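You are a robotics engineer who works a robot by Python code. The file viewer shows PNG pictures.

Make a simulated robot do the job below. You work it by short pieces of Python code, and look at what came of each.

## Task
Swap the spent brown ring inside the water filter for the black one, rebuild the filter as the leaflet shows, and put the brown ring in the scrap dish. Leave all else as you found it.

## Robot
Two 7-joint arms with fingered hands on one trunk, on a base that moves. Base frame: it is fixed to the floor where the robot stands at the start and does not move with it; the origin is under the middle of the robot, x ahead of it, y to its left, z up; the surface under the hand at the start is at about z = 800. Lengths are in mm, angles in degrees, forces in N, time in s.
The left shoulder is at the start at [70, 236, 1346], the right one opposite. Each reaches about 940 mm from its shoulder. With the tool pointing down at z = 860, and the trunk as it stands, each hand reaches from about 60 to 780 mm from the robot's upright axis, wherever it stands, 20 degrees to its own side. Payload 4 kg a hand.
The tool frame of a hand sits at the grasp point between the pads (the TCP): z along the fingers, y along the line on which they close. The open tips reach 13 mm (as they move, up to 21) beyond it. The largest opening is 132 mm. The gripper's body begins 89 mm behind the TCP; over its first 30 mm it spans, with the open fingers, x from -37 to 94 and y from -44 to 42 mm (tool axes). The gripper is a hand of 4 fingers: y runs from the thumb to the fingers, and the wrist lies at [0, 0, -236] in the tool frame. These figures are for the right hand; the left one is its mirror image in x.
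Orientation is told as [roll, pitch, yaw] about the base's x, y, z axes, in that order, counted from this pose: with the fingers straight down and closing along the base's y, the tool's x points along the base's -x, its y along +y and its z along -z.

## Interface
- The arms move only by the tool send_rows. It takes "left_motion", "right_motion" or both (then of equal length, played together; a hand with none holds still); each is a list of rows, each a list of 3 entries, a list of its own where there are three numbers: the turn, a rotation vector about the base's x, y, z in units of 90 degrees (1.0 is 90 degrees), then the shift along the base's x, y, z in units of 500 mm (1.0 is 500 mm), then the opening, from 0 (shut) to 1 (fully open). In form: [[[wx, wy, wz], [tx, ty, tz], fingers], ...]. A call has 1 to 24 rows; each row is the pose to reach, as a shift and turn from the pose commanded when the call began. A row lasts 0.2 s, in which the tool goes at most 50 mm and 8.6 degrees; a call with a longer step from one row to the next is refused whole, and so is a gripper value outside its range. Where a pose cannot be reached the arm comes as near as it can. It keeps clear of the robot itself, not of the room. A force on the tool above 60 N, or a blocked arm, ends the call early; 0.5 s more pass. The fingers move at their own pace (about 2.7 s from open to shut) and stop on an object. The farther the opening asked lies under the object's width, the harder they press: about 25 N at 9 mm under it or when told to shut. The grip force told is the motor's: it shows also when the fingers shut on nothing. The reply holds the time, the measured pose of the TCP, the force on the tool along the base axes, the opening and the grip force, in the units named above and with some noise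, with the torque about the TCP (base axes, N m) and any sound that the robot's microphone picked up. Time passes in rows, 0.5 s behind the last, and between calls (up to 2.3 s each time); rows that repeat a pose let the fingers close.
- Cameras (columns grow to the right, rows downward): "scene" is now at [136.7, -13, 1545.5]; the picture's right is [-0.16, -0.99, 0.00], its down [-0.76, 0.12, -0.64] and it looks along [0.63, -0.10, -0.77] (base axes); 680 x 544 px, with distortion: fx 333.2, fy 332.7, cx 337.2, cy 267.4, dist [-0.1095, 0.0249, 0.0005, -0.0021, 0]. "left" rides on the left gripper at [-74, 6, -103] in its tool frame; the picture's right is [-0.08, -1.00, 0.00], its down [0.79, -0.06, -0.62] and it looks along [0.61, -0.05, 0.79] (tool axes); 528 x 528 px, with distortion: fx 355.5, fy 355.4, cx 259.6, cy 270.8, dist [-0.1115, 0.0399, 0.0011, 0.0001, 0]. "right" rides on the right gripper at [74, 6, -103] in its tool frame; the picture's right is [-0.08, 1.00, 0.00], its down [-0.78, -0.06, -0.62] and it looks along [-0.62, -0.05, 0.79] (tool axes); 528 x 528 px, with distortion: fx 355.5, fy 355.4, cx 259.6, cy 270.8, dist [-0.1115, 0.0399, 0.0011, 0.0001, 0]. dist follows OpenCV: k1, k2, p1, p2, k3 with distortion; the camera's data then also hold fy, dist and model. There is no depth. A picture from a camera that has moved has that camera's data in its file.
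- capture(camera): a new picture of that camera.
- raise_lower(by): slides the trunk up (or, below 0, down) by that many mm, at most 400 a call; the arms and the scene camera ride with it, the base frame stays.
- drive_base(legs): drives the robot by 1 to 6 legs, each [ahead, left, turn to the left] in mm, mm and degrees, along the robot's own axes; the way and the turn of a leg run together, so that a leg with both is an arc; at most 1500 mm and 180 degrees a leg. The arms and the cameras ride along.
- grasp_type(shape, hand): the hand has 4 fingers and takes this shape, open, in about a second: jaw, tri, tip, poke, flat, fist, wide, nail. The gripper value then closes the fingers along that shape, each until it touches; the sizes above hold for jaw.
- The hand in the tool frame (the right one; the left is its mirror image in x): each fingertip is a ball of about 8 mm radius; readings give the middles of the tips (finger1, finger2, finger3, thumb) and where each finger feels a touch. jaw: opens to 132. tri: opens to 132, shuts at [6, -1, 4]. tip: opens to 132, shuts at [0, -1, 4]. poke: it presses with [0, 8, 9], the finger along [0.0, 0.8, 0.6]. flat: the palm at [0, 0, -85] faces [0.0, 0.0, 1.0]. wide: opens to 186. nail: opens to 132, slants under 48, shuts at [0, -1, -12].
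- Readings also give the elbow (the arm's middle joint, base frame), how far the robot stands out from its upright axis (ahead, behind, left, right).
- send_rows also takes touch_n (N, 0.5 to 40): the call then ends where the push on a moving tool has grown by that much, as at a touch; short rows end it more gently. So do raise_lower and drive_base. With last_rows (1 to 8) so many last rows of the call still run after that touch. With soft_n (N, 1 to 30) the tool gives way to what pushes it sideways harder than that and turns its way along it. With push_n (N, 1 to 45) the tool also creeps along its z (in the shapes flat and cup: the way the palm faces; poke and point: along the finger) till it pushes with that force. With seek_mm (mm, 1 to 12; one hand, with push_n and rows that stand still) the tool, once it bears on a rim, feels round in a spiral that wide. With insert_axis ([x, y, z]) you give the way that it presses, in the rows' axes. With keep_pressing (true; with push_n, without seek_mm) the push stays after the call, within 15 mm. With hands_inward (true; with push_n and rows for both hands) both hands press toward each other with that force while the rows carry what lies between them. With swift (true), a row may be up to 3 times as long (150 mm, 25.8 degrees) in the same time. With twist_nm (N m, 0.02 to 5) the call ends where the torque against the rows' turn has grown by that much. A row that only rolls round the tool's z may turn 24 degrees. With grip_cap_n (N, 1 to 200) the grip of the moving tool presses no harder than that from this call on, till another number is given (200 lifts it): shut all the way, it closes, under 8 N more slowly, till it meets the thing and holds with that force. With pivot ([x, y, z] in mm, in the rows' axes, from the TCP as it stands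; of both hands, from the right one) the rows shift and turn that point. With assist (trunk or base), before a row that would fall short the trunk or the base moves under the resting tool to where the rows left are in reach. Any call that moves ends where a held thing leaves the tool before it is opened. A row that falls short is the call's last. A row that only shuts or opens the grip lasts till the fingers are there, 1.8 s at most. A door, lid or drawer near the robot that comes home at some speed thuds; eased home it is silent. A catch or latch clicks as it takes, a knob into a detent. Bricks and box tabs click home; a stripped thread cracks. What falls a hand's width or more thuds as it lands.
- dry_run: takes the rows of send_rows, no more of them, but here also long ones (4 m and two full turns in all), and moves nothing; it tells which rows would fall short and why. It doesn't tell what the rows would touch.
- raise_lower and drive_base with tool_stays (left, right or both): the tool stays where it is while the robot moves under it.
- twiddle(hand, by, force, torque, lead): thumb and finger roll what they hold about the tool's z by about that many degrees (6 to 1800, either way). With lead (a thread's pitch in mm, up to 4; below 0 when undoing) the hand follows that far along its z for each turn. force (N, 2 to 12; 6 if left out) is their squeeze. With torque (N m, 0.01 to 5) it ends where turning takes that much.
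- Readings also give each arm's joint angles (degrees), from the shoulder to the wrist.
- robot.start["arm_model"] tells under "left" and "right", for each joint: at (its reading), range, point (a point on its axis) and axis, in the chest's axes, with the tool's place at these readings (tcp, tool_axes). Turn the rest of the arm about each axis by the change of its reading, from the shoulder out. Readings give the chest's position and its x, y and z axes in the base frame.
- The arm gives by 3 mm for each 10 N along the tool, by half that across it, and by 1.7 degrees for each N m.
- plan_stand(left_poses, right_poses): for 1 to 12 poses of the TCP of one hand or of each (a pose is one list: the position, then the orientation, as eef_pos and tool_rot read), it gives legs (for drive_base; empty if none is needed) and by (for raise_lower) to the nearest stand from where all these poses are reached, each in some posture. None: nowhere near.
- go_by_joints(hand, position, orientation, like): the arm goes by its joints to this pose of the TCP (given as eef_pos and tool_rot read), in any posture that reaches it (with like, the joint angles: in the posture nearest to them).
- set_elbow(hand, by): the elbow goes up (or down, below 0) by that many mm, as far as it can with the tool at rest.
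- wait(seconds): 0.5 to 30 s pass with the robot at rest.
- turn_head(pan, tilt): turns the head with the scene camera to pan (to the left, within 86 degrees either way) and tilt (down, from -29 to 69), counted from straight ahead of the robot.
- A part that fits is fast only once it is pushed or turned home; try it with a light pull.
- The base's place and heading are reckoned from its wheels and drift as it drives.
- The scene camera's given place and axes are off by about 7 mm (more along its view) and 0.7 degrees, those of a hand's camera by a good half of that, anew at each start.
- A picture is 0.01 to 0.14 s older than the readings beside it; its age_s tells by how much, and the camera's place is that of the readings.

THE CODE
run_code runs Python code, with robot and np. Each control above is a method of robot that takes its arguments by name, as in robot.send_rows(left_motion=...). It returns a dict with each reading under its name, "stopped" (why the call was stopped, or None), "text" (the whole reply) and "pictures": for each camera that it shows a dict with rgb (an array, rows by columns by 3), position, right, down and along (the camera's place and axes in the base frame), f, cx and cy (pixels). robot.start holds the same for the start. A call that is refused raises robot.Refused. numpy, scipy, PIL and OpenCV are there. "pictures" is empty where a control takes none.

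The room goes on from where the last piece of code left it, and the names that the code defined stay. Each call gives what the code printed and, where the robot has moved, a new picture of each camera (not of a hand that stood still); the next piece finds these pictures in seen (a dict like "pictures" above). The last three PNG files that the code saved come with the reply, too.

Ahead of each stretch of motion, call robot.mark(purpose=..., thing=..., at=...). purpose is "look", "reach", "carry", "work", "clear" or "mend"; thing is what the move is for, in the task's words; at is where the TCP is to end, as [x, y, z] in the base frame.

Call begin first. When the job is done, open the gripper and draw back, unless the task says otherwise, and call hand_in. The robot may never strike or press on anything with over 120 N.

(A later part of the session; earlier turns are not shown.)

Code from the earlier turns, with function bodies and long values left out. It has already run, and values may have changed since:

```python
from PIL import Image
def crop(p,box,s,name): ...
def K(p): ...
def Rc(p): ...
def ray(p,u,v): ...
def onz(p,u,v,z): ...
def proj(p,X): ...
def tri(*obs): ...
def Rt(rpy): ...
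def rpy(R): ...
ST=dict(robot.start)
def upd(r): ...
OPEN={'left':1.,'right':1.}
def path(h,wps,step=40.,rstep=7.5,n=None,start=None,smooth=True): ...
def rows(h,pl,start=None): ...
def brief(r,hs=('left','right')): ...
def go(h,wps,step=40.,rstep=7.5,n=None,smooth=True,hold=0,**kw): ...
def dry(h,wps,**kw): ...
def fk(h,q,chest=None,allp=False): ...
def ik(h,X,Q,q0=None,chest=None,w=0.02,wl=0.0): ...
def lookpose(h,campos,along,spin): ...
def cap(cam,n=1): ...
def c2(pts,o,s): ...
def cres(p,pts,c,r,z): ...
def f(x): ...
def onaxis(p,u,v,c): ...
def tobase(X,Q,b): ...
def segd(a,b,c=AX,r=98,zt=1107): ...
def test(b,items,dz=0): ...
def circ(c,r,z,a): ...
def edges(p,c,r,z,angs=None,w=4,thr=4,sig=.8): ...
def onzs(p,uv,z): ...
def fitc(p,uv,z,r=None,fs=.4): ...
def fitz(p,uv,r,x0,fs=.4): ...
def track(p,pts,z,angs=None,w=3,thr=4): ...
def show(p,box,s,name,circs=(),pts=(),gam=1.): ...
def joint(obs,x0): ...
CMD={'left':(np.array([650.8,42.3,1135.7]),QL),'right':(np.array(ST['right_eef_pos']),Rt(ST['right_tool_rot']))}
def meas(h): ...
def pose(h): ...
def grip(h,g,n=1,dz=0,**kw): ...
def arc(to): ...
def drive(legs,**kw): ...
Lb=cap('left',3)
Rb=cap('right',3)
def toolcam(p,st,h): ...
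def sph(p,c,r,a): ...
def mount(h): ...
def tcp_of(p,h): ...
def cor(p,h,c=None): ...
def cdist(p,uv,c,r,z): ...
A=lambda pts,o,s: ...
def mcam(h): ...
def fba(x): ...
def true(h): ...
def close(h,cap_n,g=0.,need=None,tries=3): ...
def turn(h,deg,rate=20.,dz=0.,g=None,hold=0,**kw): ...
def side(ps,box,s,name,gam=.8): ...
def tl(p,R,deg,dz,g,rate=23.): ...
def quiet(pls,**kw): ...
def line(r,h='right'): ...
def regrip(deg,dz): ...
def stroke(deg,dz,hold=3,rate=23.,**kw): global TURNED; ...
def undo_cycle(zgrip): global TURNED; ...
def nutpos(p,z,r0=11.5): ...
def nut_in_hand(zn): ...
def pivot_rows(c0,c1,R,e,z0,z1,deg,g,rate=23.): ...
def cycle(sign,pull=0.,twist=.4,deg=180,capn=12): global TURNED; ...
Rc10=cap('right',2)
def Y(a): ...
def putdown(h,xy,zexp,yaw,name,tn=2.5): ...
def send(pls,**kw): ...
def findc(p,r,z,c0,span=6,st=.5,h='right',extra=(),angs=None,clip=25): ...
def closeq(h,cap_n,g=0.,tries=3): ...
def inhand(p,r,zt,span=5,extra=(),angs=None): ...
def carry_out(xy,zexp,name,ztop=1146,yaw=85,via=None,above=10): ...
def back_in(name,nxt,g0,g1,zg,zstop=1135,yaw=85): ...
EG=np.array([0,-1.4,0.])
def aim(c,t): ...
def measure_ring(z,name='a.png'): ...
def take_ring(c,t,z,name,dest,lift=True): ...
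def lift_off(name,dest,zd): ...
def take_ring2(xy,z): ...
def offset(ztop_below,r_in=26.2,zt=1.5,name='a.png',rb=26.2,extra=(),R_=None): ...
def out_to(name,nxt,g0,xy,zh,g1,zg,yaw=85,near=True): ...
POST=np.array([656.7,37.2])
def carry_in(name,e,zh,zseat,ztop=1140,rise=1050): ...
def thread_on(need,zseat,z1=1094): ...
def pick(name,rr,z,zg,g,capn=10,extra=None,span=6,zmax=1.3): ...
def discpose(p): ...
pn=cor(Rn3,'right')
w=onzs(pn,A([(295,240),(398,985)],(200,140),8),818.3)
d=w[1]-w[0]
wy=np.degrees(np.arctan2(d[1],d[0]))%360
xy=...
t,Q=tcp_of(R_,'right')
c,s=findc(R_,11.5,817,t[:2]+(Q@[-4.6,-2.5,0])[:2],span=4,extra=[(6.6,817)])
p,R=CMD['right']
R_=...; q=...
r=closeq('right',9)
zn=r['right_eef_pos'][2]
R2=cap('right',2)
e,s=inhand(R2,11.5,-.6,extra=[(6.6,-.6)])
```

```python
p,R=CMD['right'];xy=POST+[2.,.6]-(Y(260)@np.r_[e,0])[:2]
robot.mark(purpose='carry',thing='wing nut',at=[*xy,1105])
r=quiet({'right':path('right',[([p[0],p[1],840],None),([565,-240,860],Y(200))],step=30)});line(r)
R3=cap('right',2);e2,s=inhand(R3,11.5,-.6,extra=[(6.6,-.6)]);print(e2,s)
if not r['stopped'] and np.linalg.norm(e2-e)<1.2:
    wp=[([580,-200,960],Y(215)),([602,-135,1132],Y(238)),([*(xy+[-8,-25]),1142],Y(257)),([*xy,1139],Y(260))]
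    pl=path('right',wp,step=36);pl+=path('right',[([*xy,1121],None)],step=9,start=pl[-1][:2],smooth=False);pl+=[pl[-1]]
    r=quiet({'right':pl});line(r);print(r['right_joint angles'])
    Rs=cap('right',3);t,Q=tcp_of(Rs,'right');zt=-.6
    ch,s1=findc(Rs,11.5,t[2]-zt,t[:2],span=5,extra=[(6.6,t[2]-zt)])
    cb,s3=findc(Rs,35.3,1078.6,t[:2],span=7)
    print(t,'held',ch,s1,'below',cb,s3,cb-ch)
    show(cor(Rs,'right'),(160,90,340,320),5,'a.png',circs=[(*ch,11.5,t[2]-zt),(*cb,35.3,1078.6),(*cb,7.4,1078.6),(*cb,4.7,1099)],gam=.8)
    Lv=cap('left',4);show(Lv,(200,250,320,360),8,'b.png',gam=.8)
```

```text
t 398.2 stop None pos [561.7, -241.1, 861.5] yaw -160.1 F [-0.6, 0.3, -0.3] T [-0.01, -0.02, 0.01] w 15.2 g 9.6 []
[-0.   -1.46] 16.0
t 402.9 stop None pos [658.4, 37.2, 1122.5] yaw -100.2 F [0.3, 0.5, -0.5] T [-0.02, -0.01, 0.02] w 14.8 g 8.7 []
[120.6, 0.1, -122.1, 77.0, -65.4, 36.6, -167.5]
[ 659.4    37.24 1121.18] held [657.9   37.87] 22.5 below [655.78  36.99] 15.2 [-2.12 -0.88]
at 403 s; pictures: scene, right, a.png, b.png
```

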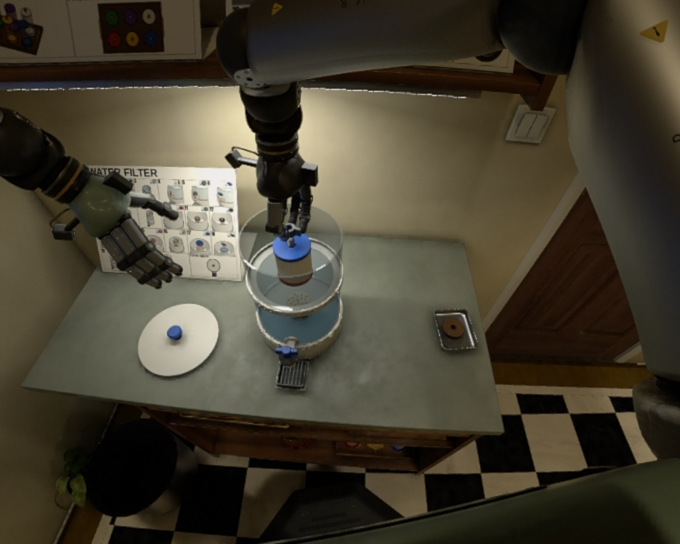

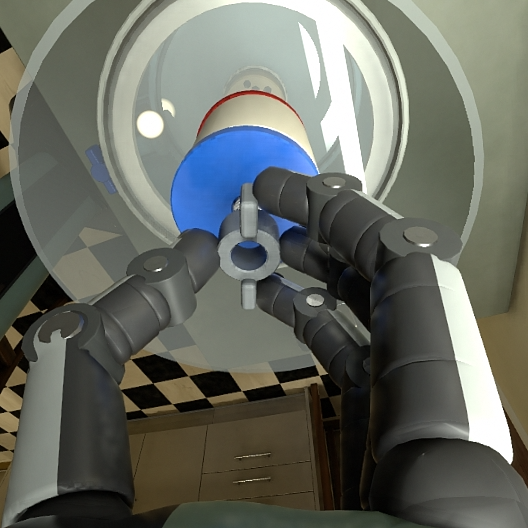

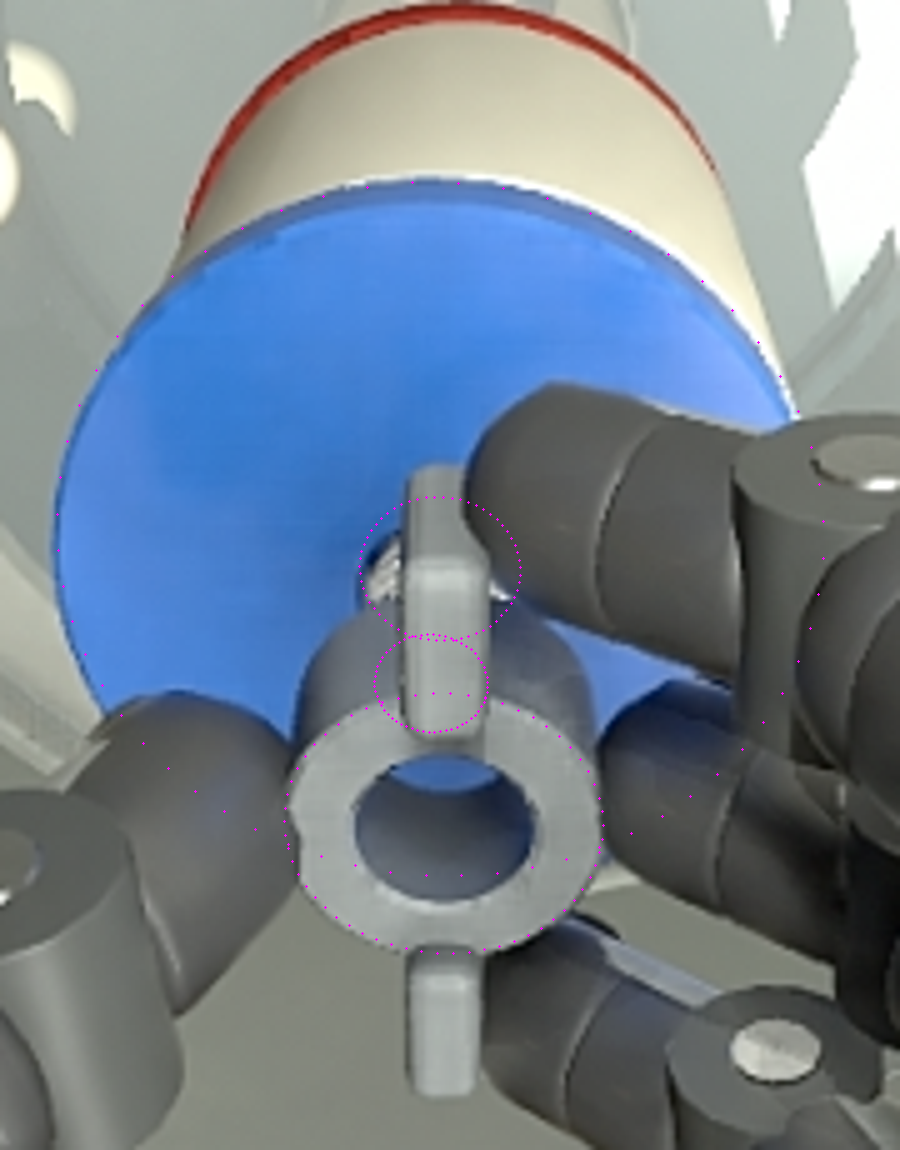

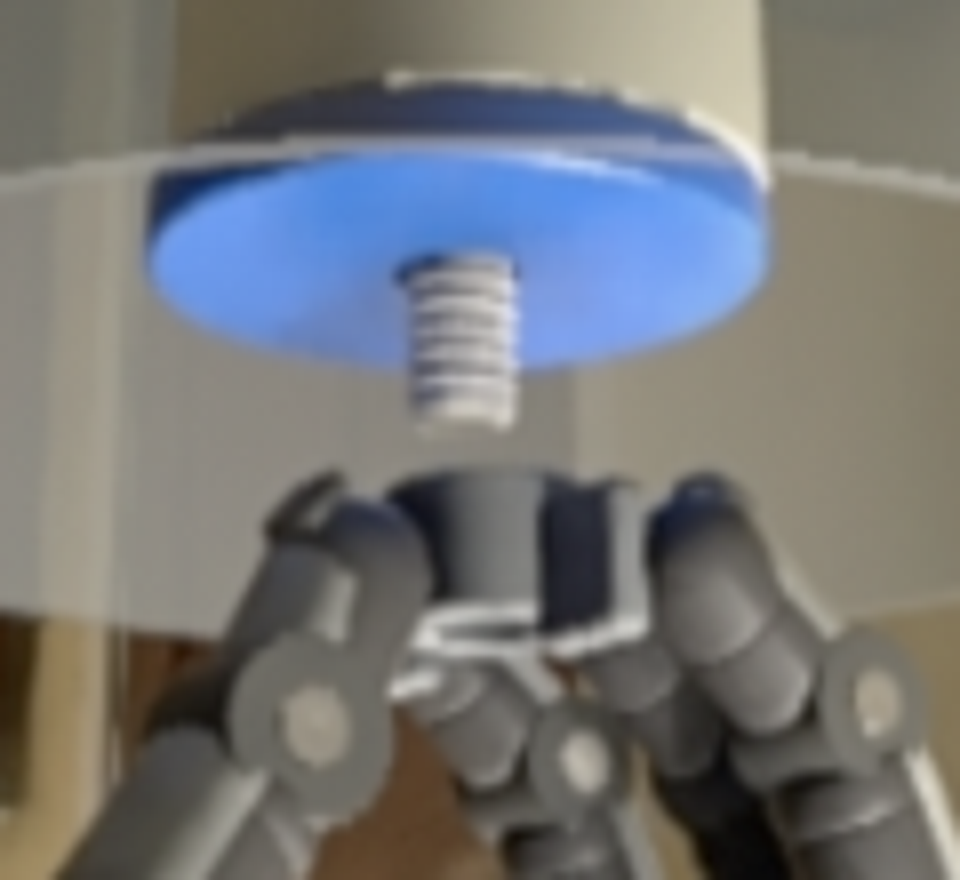

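```python
ps=cor(Rs,'right')
pts=A([(61,550),(440,203),(200,281),(680,275),(104,712),(100,385),(780,410)],(160,90),5)
x,e_=fitc(ps,pts,1078.6,r=35.3);print(x,e_,fitc(ps,pts,1078.6))
cred,s=findc(Rs,36,997,x[:2],span=4,angs=np.arange(20,140,4));print('red',cred,s)
need=x[:2]+[.7,.6]-ch;print(need)
p,R=CMD['right'];xy=p[:2]+need*.9
r=quiet({'right':[(np.r_[xy,1119.5],R,0.),(np.r_[xy,1118],R,0.)]});line(r)
Rs=cap('right',3);ps=cor(Rs,'right');t,Q=tcp_of(Rs,'right')
ch,s1=findc(Rs,11.5,t[2]+.6,t[:2],span=5,extra=[(6.6,t[2]+.6)])
uv=edges(ps,x[:2],35.3,1078.6,np.arange(30,200,4),w=2.5,thr=2);x2,e_=fitc(ps,uv,1078.6,r=35.3);print(x2,e_,ch,x2[:2]+[.7,.6]-ch)
show(ps,(160,90,340,320),5,'a.png',circs=[(*ch,11.5,t[2]+.6),(*x2,1078.6),(*x2[:2],7.4,1078.6)],gam=.8)
Lv=cap('left',4);show(Lv,(200,250,320,360),8,'b.png',gam=.8)
```

```text
[655.12  35.11  35.3 ] 0.27 (array([655.75,  34.37,  36.12]), 0.14)
red [655.37  35.61] 25.0
[-2.09 -2.16]
t 403.6 stop None pos [656.1, 34.8, 1117.4] yaw -100.2 F [0.1, 0.1, -0.2] T [0.02, 0.03, 0.04] w 14.8 g 9.1 []
[655.27  35.25  35.3 ] 0.18 [657.12  34.57] [-1.15  1.28]
at 404 s; pictures: scene, right, a.png, b.png
```

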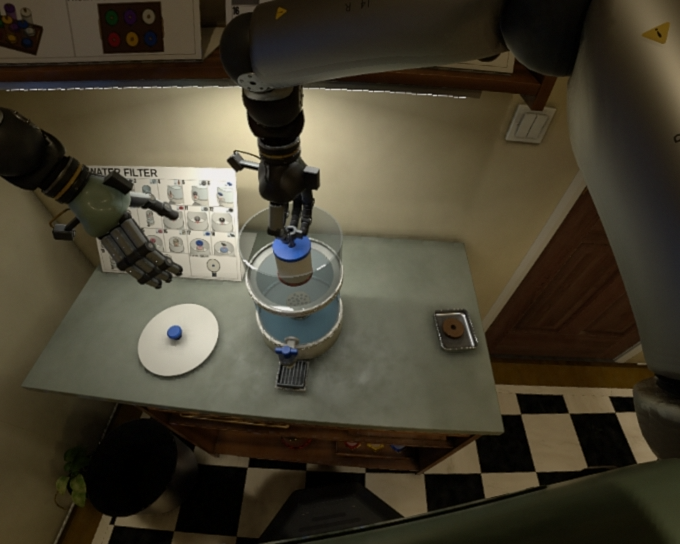

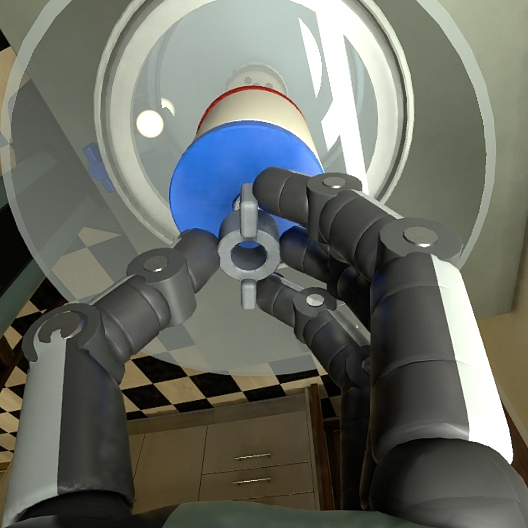

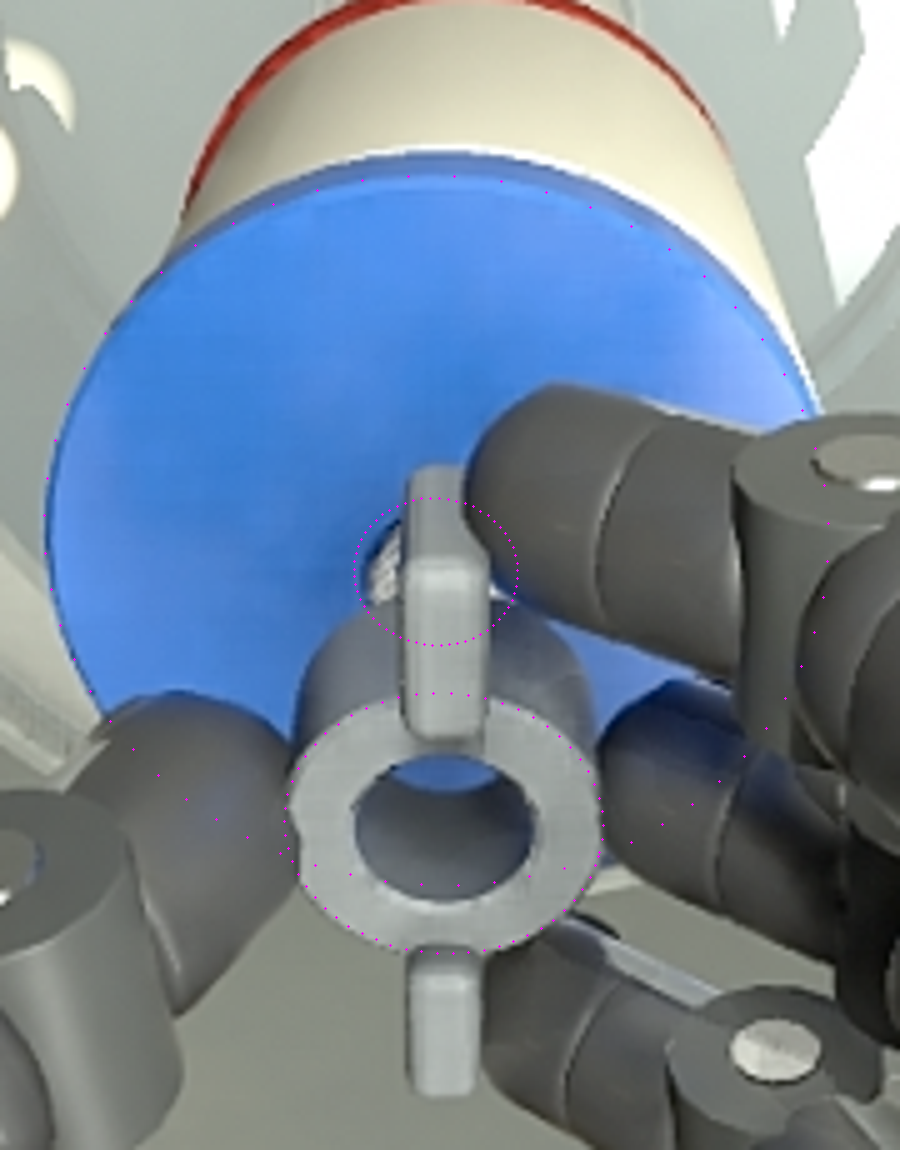

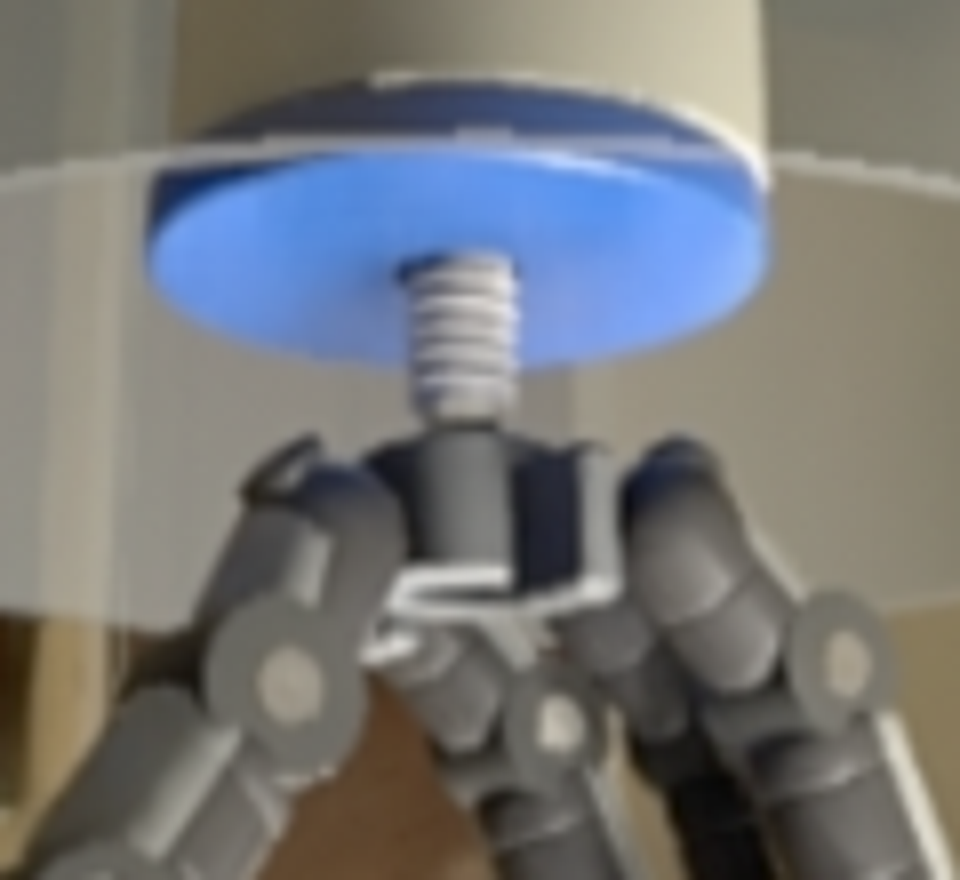

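```python
p,R=CMD['right'];xy=p[:2]+[-.4,.8]
pl=[(np.r_[xy,1116.5],R,0.)];pl+=path('right',[([*xy,1098],None)],step=1.6,smooth=False,start=pl[-1][:2])
r=quiet({'right':pl},touch_n=2.5);line(r);print(CMD['right'][0])
Rt1=cap('right',2);Lt1=cap('left',3)
side([Rc10,Rt1],(200,190,300,320),7,'a.png')
show(Lt1,(200,250,320,360),8,'b.png',gam=.8)
```

```text
t 406.2 stop stopped in row 10 (right hand): the force on the tool changed by as much as was asked; the commanded pose now lies on the row's line, as far along as the tool got pos [655.9, 35.9, 1106.4] yaw -100.2 F [1.3, 1.1, -0.7] T [0.01, -0.04, -0.03] w 14.7 g 9.7 []
[ 658.04   36.47 1106.4 ]
at 406 s; pictures: scene, right, a.png, b.png
```

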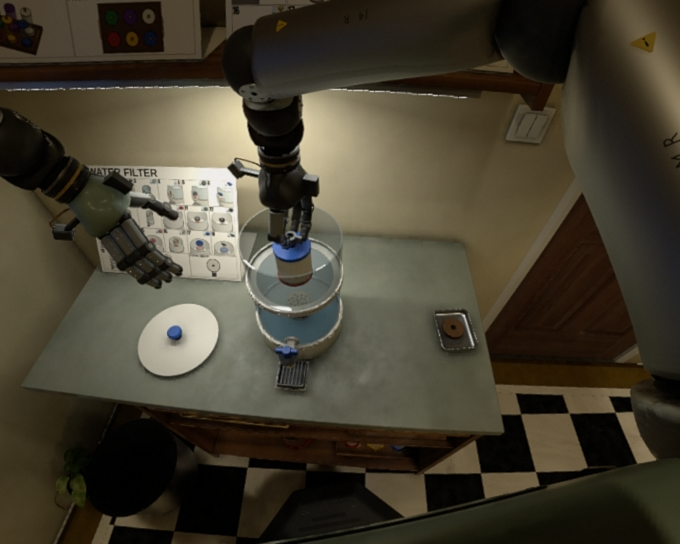

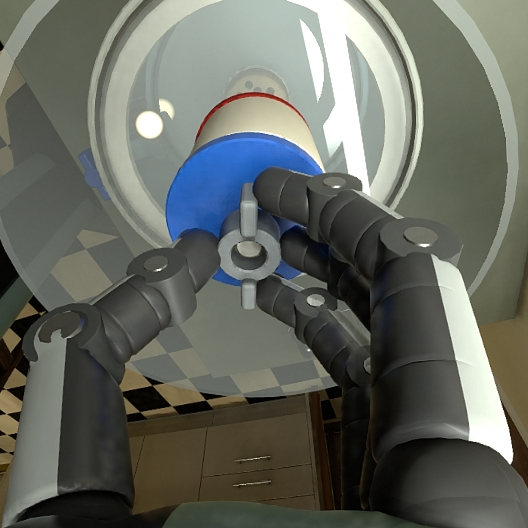

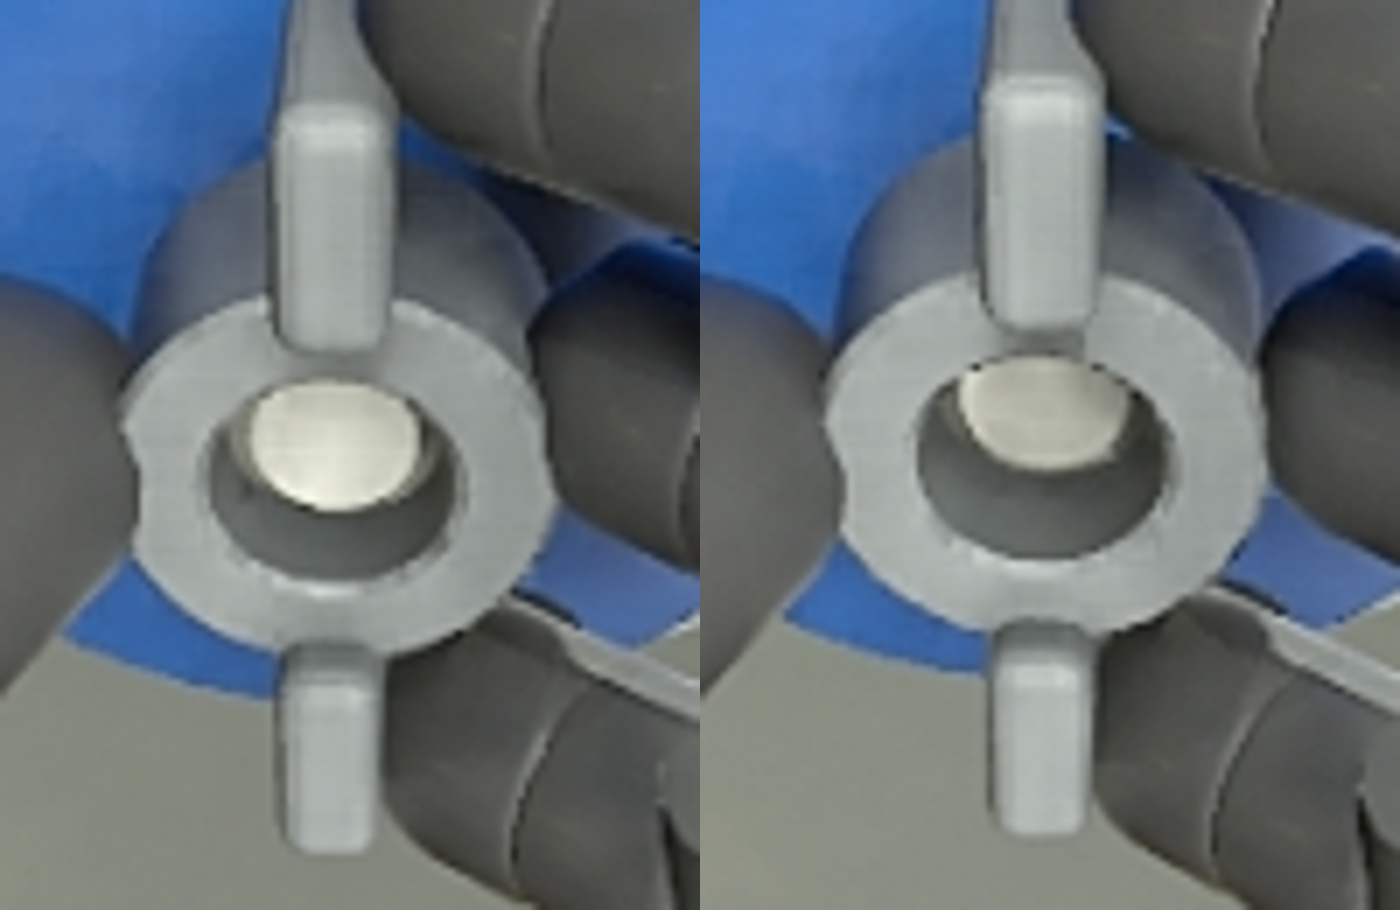

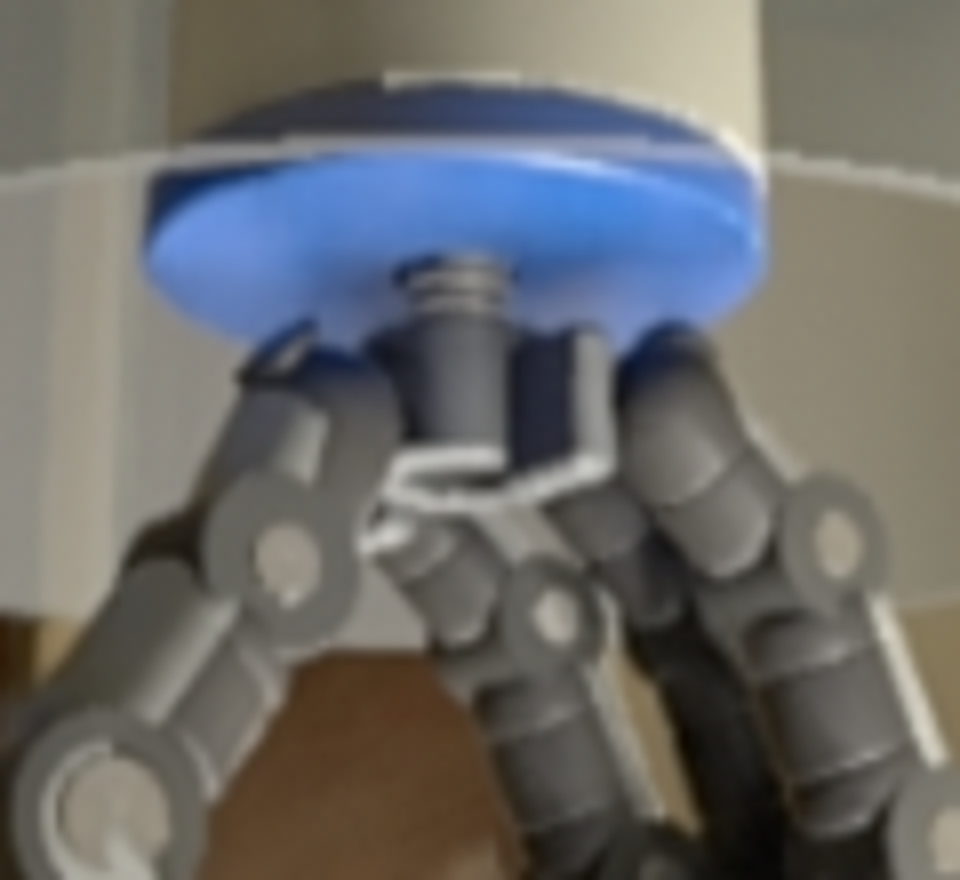

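```python
robot.mark(purpose='work',thing='wing nut: screw on',at=[*CMD['right'][0][:2],1095])
p,R=CMD['right'];e=np.array([0,-1.5,0.]);cc=p[:2]+(R@e)[:2]+[.5,.4];z0=p[2]-1.3
pl=[(np.r_[cc-(R@e)[:2],z0],R,0.)]+pivot_rows(cc,cc,R,e,z0,z0-1.5,-180,0.,rate=16);pl+=[pl[-1]]*2
r=quiet({'right':pl},twist_nm=.2);line(r)
Rt2=cap('right',2);Lt2=cap('left',3)
side([Rt1,Rt2],(200,190,300,320),7,'a.png')
side([Lt1,Lt2],(200,250,320,340),6,'b.png')
```

```text
t 409.4 stop None pos [652.2, 35.3, 1103.2] yaw 80.0 F [1.35, 0.84, 1.23] T [0.04, -0.02, 0.03] w 14.7 g 9.1 []
at 409 s; pictures: scene, right, a.png, b.png
```

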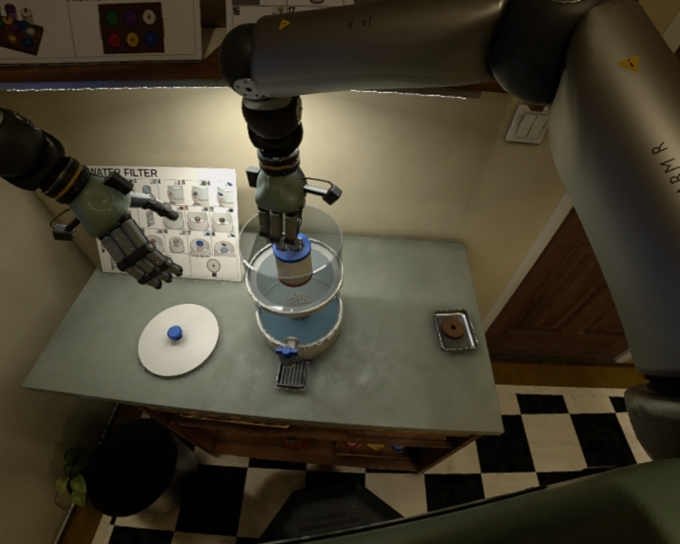

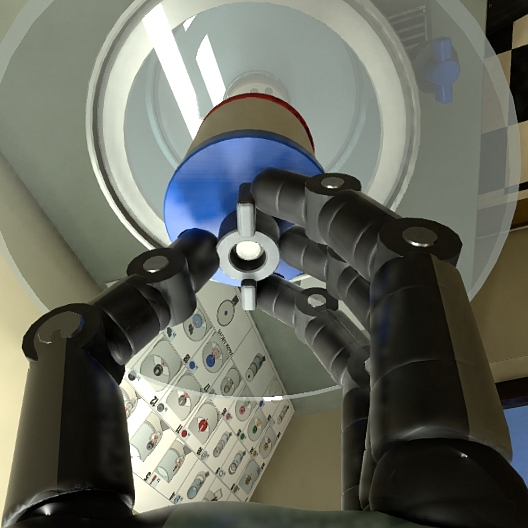

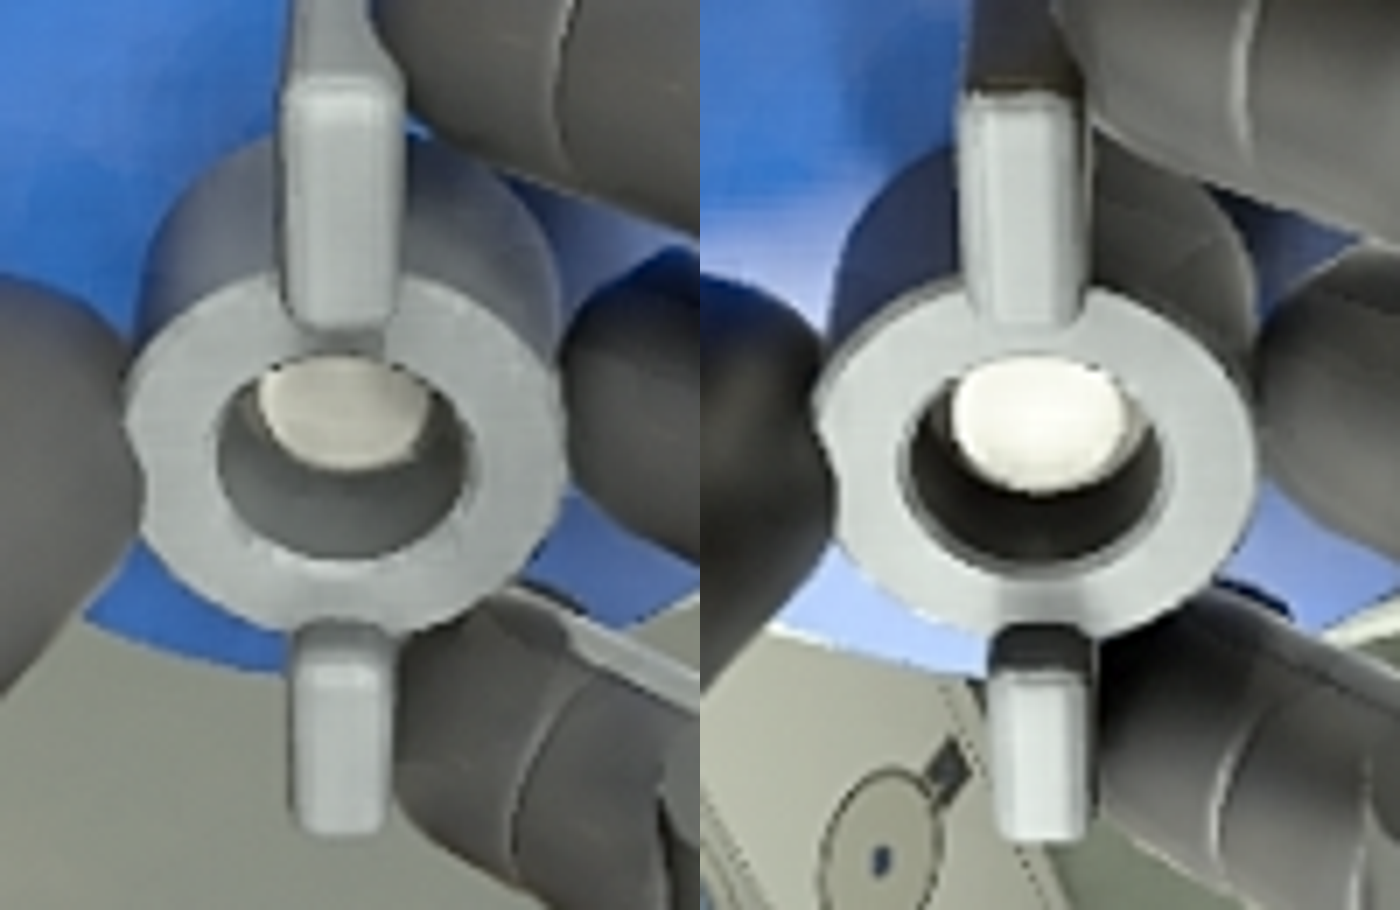

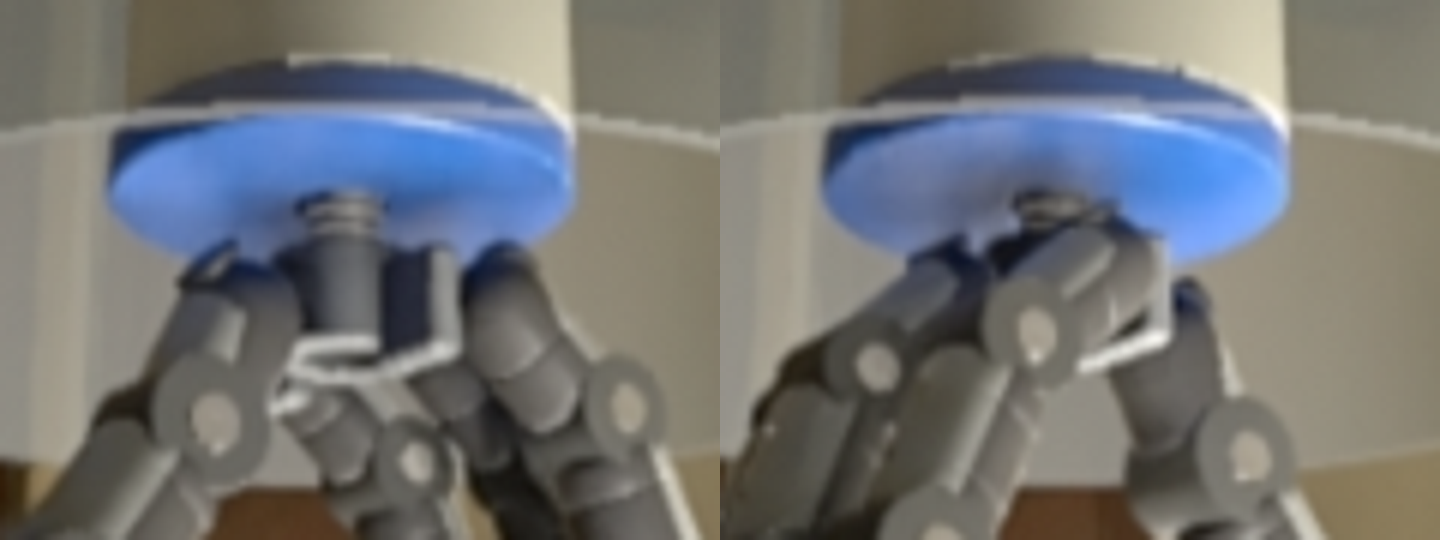

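```python
import inspect
print(CMD, OPEN)
print(meas('right'))
for k in ['TURNED','HOME','BIAS','AX','EG','nutpos']:
    print(k, globals().get(k))
```

```text
{'left': (array([ 573.3,  217.6, 1145.3]), array([[ 0.28, -0.94,  0.2 ],
       [-0.82, -0.34, -0.45],
       [ 0.5 , -0.04, -0.87]])), 'right': (array([ 655.58,   37.39, 1103.6 ]), array([[-0.17, -0.98,  0.  ],
       [-0.98,  0.17,  0.  ],
       [ 0.  ,  0.  , -1.  ]]))} {'left': 0.9, 'right': 0.0}
(array([ 652.2,   35.3, 1103.2]), array([[-0.17, -0.98, -0.  ],
       [-0.98,  0.17, -0.  ],
       [ 0.01,  0.  , -1.  ]]))
TURNED 1241.0
HOME [655.3  37.5]
BIAS [-1.1 -0.2]
AX [655.61  38.22]
EG [ 0.  -1.4  0. ]
nutpos <function nutpos at 0x7f26bec27880>
at 409 s; pictures: none, as the robot has not moved
```

```python
pr=cap('right',3);pl_=cap('left',3);ps=cap('scene',2)
Image.fromarray(pr['rgb']).resize((1056,1056),Image.BICUBIC).save('r.png')
Image.fromarray(pl_['rgb']).resize((1056,1056),Image.BICUBIC).save('l.png')
Image.fromarray(ps['rgb']).resize((1360,1088),Image.BICUBIC).save('s.png')
print({k:v for k,v in ST.items() if k.startswith('right')})
```

```text
{'right_eef_pos': [652.2, 35.3, 1103.2], 'right_tool_rot': [0.1, 0.3, 80.0], 'right_ft_force': [0.7, 0.7, 1.6], 'right_torque': [0.04, -0.02, 0.03], 'right_gripper_width': 14.7, 'right_grip_force': 9.1, 'right_shape': 'jaw', 'right_fingertips': [[22.9, 10.4, 3.5], [-0.2, 17.9, 5.1], [-23.0, 7.5, 4.3], [0.6, -19.7, 4.3]], 'right_joint angles': [114.7, 2.0, -115.3, 76.5, -72.2, 29.5, 9.6], 'right_elbow': [540.3, -231.5, 1469.7], 'right_mean force': [1.35, 0.84, 1.23], "right joints allow a turn about the tool's z of": [160.0, -200.0], 'right_touch': [[23.3, 4.0, 3.7], [-0.7, 11.4, 4.6], [-23.2, 1.0, 5.4], [0.8, -13.1, 3.3]]}
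at 409 s; pictures: r.png, l.png, s.png
```

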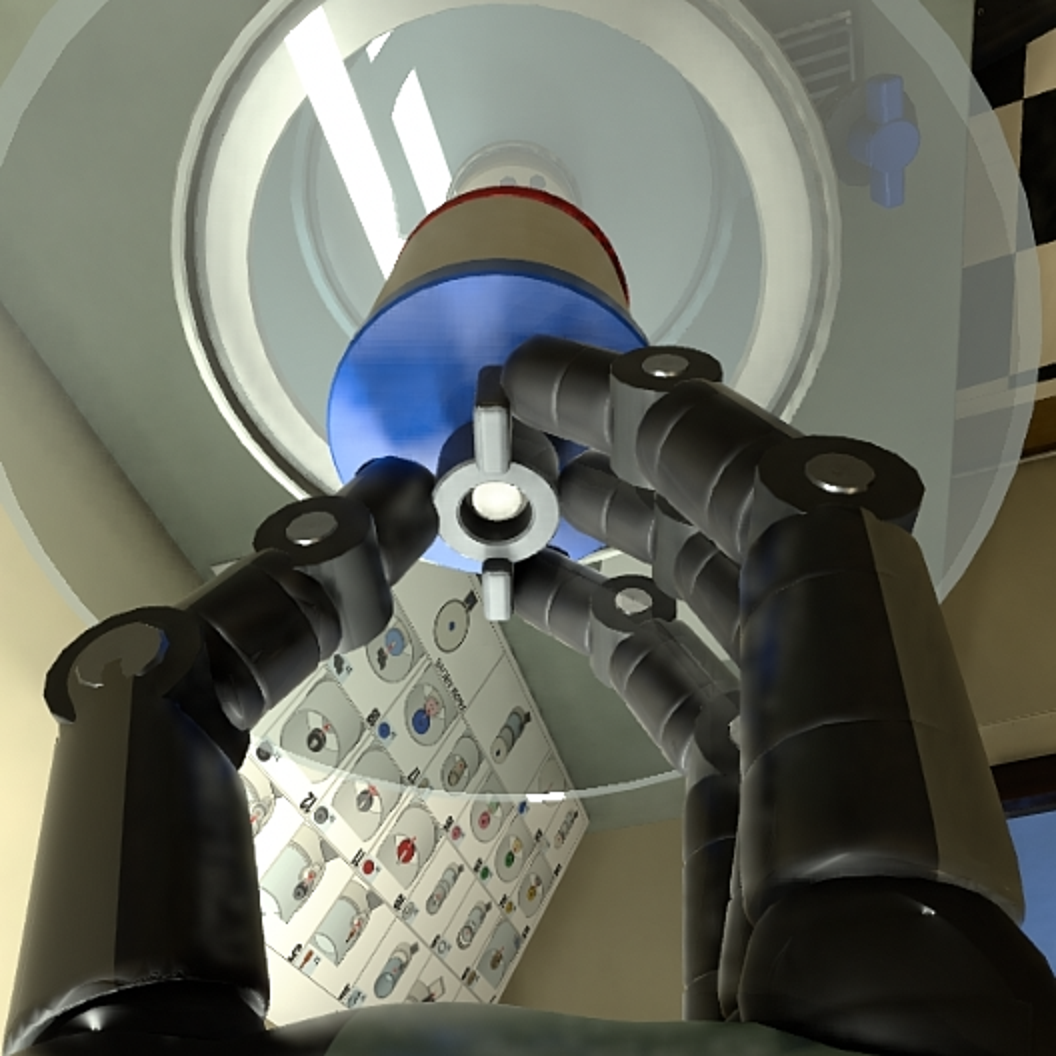

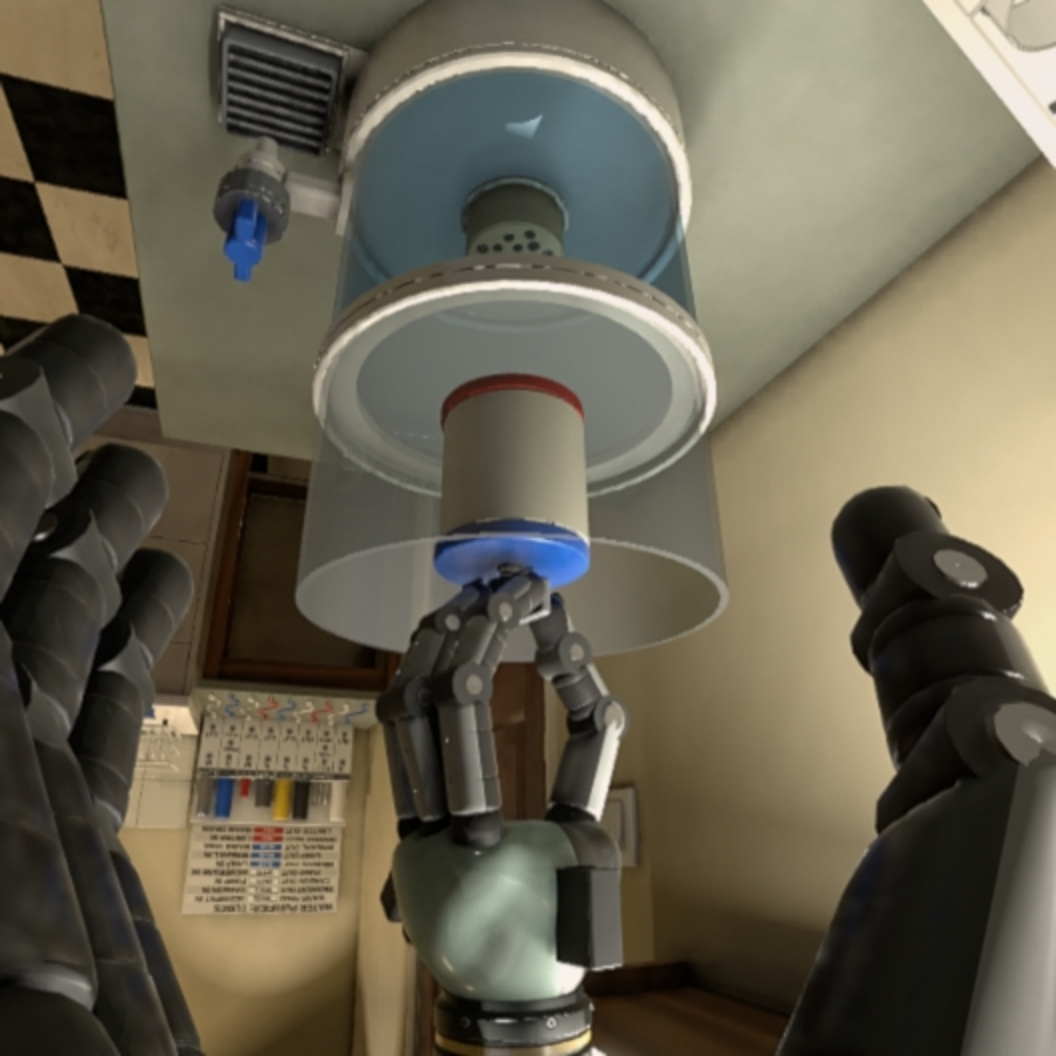

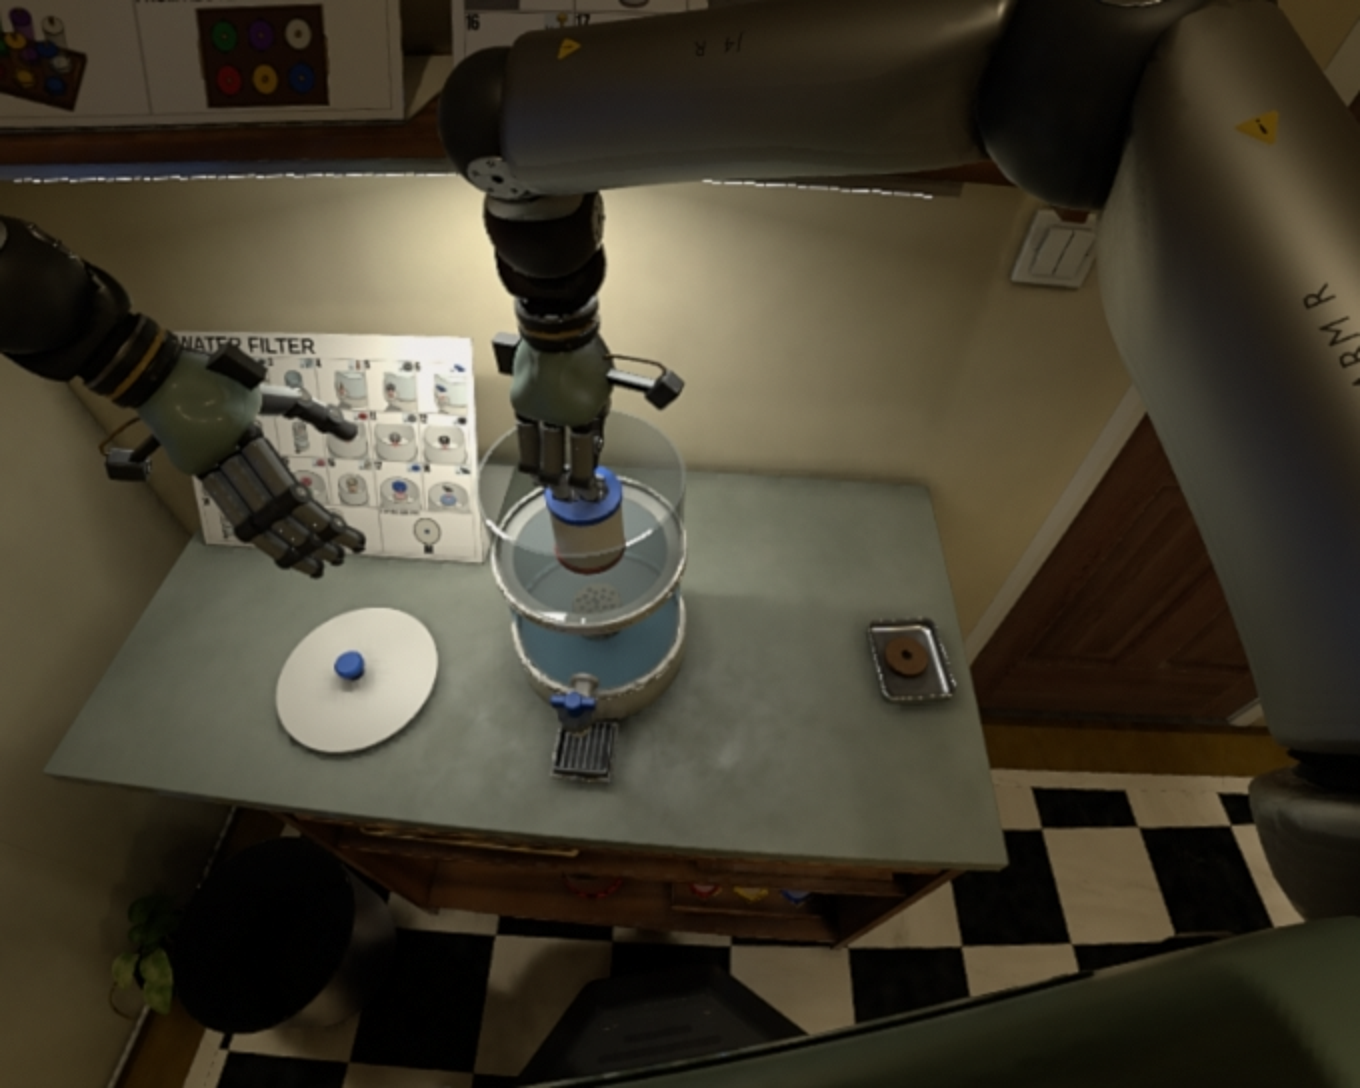

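```python
for z in (1101,1102.4,1104):
    e,c,_=nut_in_hand(z);print(z,e,c)
TURNED=900.;HOME=np.array([657.4,37.4]);BIAS=np.zeros(2)
p,R=CMD['right'];print(p[:2]+(R@EG)[:2])
```

```text
1101 [-0.76 -2.   -0.01] [656.61  35.72]
1102.4 [ 0.31 -1.68 -0.  ] [656.11  34.72]
1104 [ 1.3  -1.85  0.  ] [656.11  33.72]
[656.96  37.15]
at 409 s; pictures: none, as the robot has not moved
```

```python
robot.mark(purpose='work',thing='wing nut',at=[656,37,1101])
TURNED=930.
r,f=cycle(-1,twist=.3,capn=9)
print(TURNED,r['right_fingertips'],r['right_joint angles'])
```

```text
e [ 0.31 -1.68] nut [656.11  34.72]
t 415.3 stop None pos [656.2, 35.6, 1101.9] yaw -100.1 F [0.15, -0.36, 0.27] T [0.0, 0.03, 0.01] w 17.6 g 0.1 []
t 417.6 stop None pos [652.1, 36.7, 1100.7] yaw 79.6 F [-1.8, -1.8, 1.8] T [-0.03, 0.04, 0.05] w 15.5 g 8.6 []
750.0 [[23.5, 6.3, 3.9], [0.2, 15.9, 4.6], [-22.8, 8.4, 4.6], [0.1, -20.3, 2.3]] [114.3, 2.0, -115.1, 76.4, -72.2, 29.0, 10.0]
at 418 s; pictures: scene, right
```

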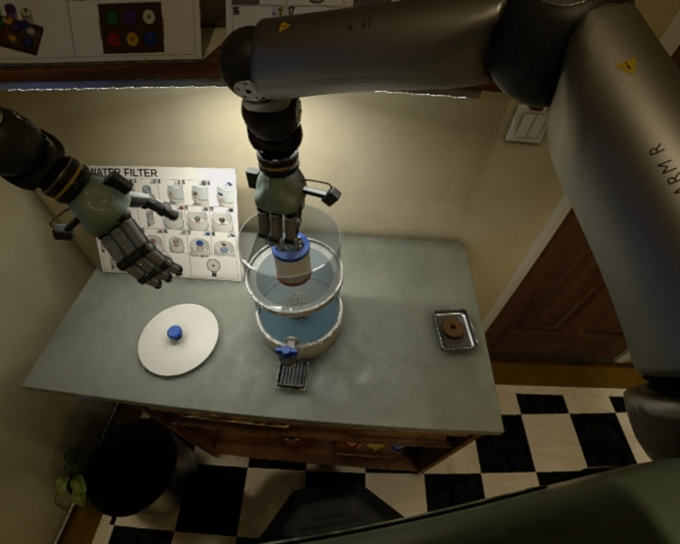

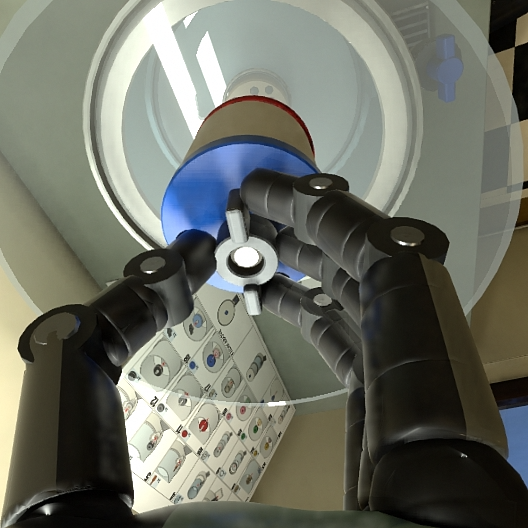

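```python
def cyc2(twist=.3,capn=10,deg=180,rate=23.):
    global TURNED
    p,R=CMD['right'];zn=1094.9+TURNED/120
    e,c,_=nut_in_hand(zn);e=np.clip(e,-3,3);cc=p[:2]+(R@e)[:2];zg=1094.5+TURNED/120
    Q=Y(260.);yaw=rpy(R)[2];back=(260.-yaw)%360
    q=np.r_[cc-(Q@EG)[:2],zg]
    pl=[(p,R,.43)]+pivot_rows(p[:2],q[:2],R,np.zeros(3),p[2],zg,back,.43);Q=pl[-1][1];pl+=[(q,Q,0.)]*3
    r=quiet({'right':pl},grip_cap_n=capn);print('e',e[:2],'nut',c,'back',back);line(r)
    if r['stopped'] or not 8<r['right_gripper_width']<22: return r
    pl=pivot_rows(cc,HOME,Q,EG,zg,zg-deg/120,-deg,0.,rate)
    r=quiet({'right':pl},twist_nm=twist);line(r)
    if not r['stopped']: TURNED-=deg
    return r
print(Y(80.),CMD['right'][1])
HOME=np.array([657.0,37.0]);TURNED=765.
r=cyc2()
if not r['stopped']: r=cyc2()
print(TURNED,r['right_fingertips'])
pr=cap('right',3);pl_=cap('left',3)
side([pr,Rb],(170,160,330,320),4,'r.png');side([pl_,Lb],(200,240,320,330),5,'l.png')
```

```text
[[-0.17 -0.98  0.  ]
 [-0.98  0.17  0.  ]
 [ 0.    0.   -1.  ]] [[-0.17 -0.98  0.  ]
 [-0.98  0.17  0.  ]
 [ 0.    0.   -1.  ]]
e [-1.2  -2.44] nut [655.61  37.22] back 180.0
t 423.9 stop None pos [657.8, 36.9, 1099.6] yaw -99.9 F [0.35, -0.21, 0.49] T [0.01, -0.01, 0.01] w 15.7 g 6.8 []
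t 426.1 stop None pos [652.7, 35.9, 1098.4] yaw 80.0 F [-1.5, 1.6, 0.4] T [-0.01, 0.04, 0.02] w 14.9 g 10.5 []
e [-0.31 -3.  ] nut [657.61  35.72] back 180.0
t 432.0 stop None pos [656.1, 35.0, 1098.0] yaw -100.0 F [0.12, 0.1, 0.24] T [0.0, -0.01, 0.02] w 15.3 g 5.7 []
t 434.3 stop None pos [652.6, 35.6, 1095.7] yaw 79.7 F [-1.2, 1.7, 1.2] T [-0.01, 0.0, 0.04] w 14.0 g 10.3 []
405.0 [[22.9, 6.2, 5.2], [-0.8, 16.6, 4.8], [-22.7, 8.7, 6.4], [0.4, -21.1, 4.1]]
at 434 s; pictures: scene, right, r.png, l.png
```

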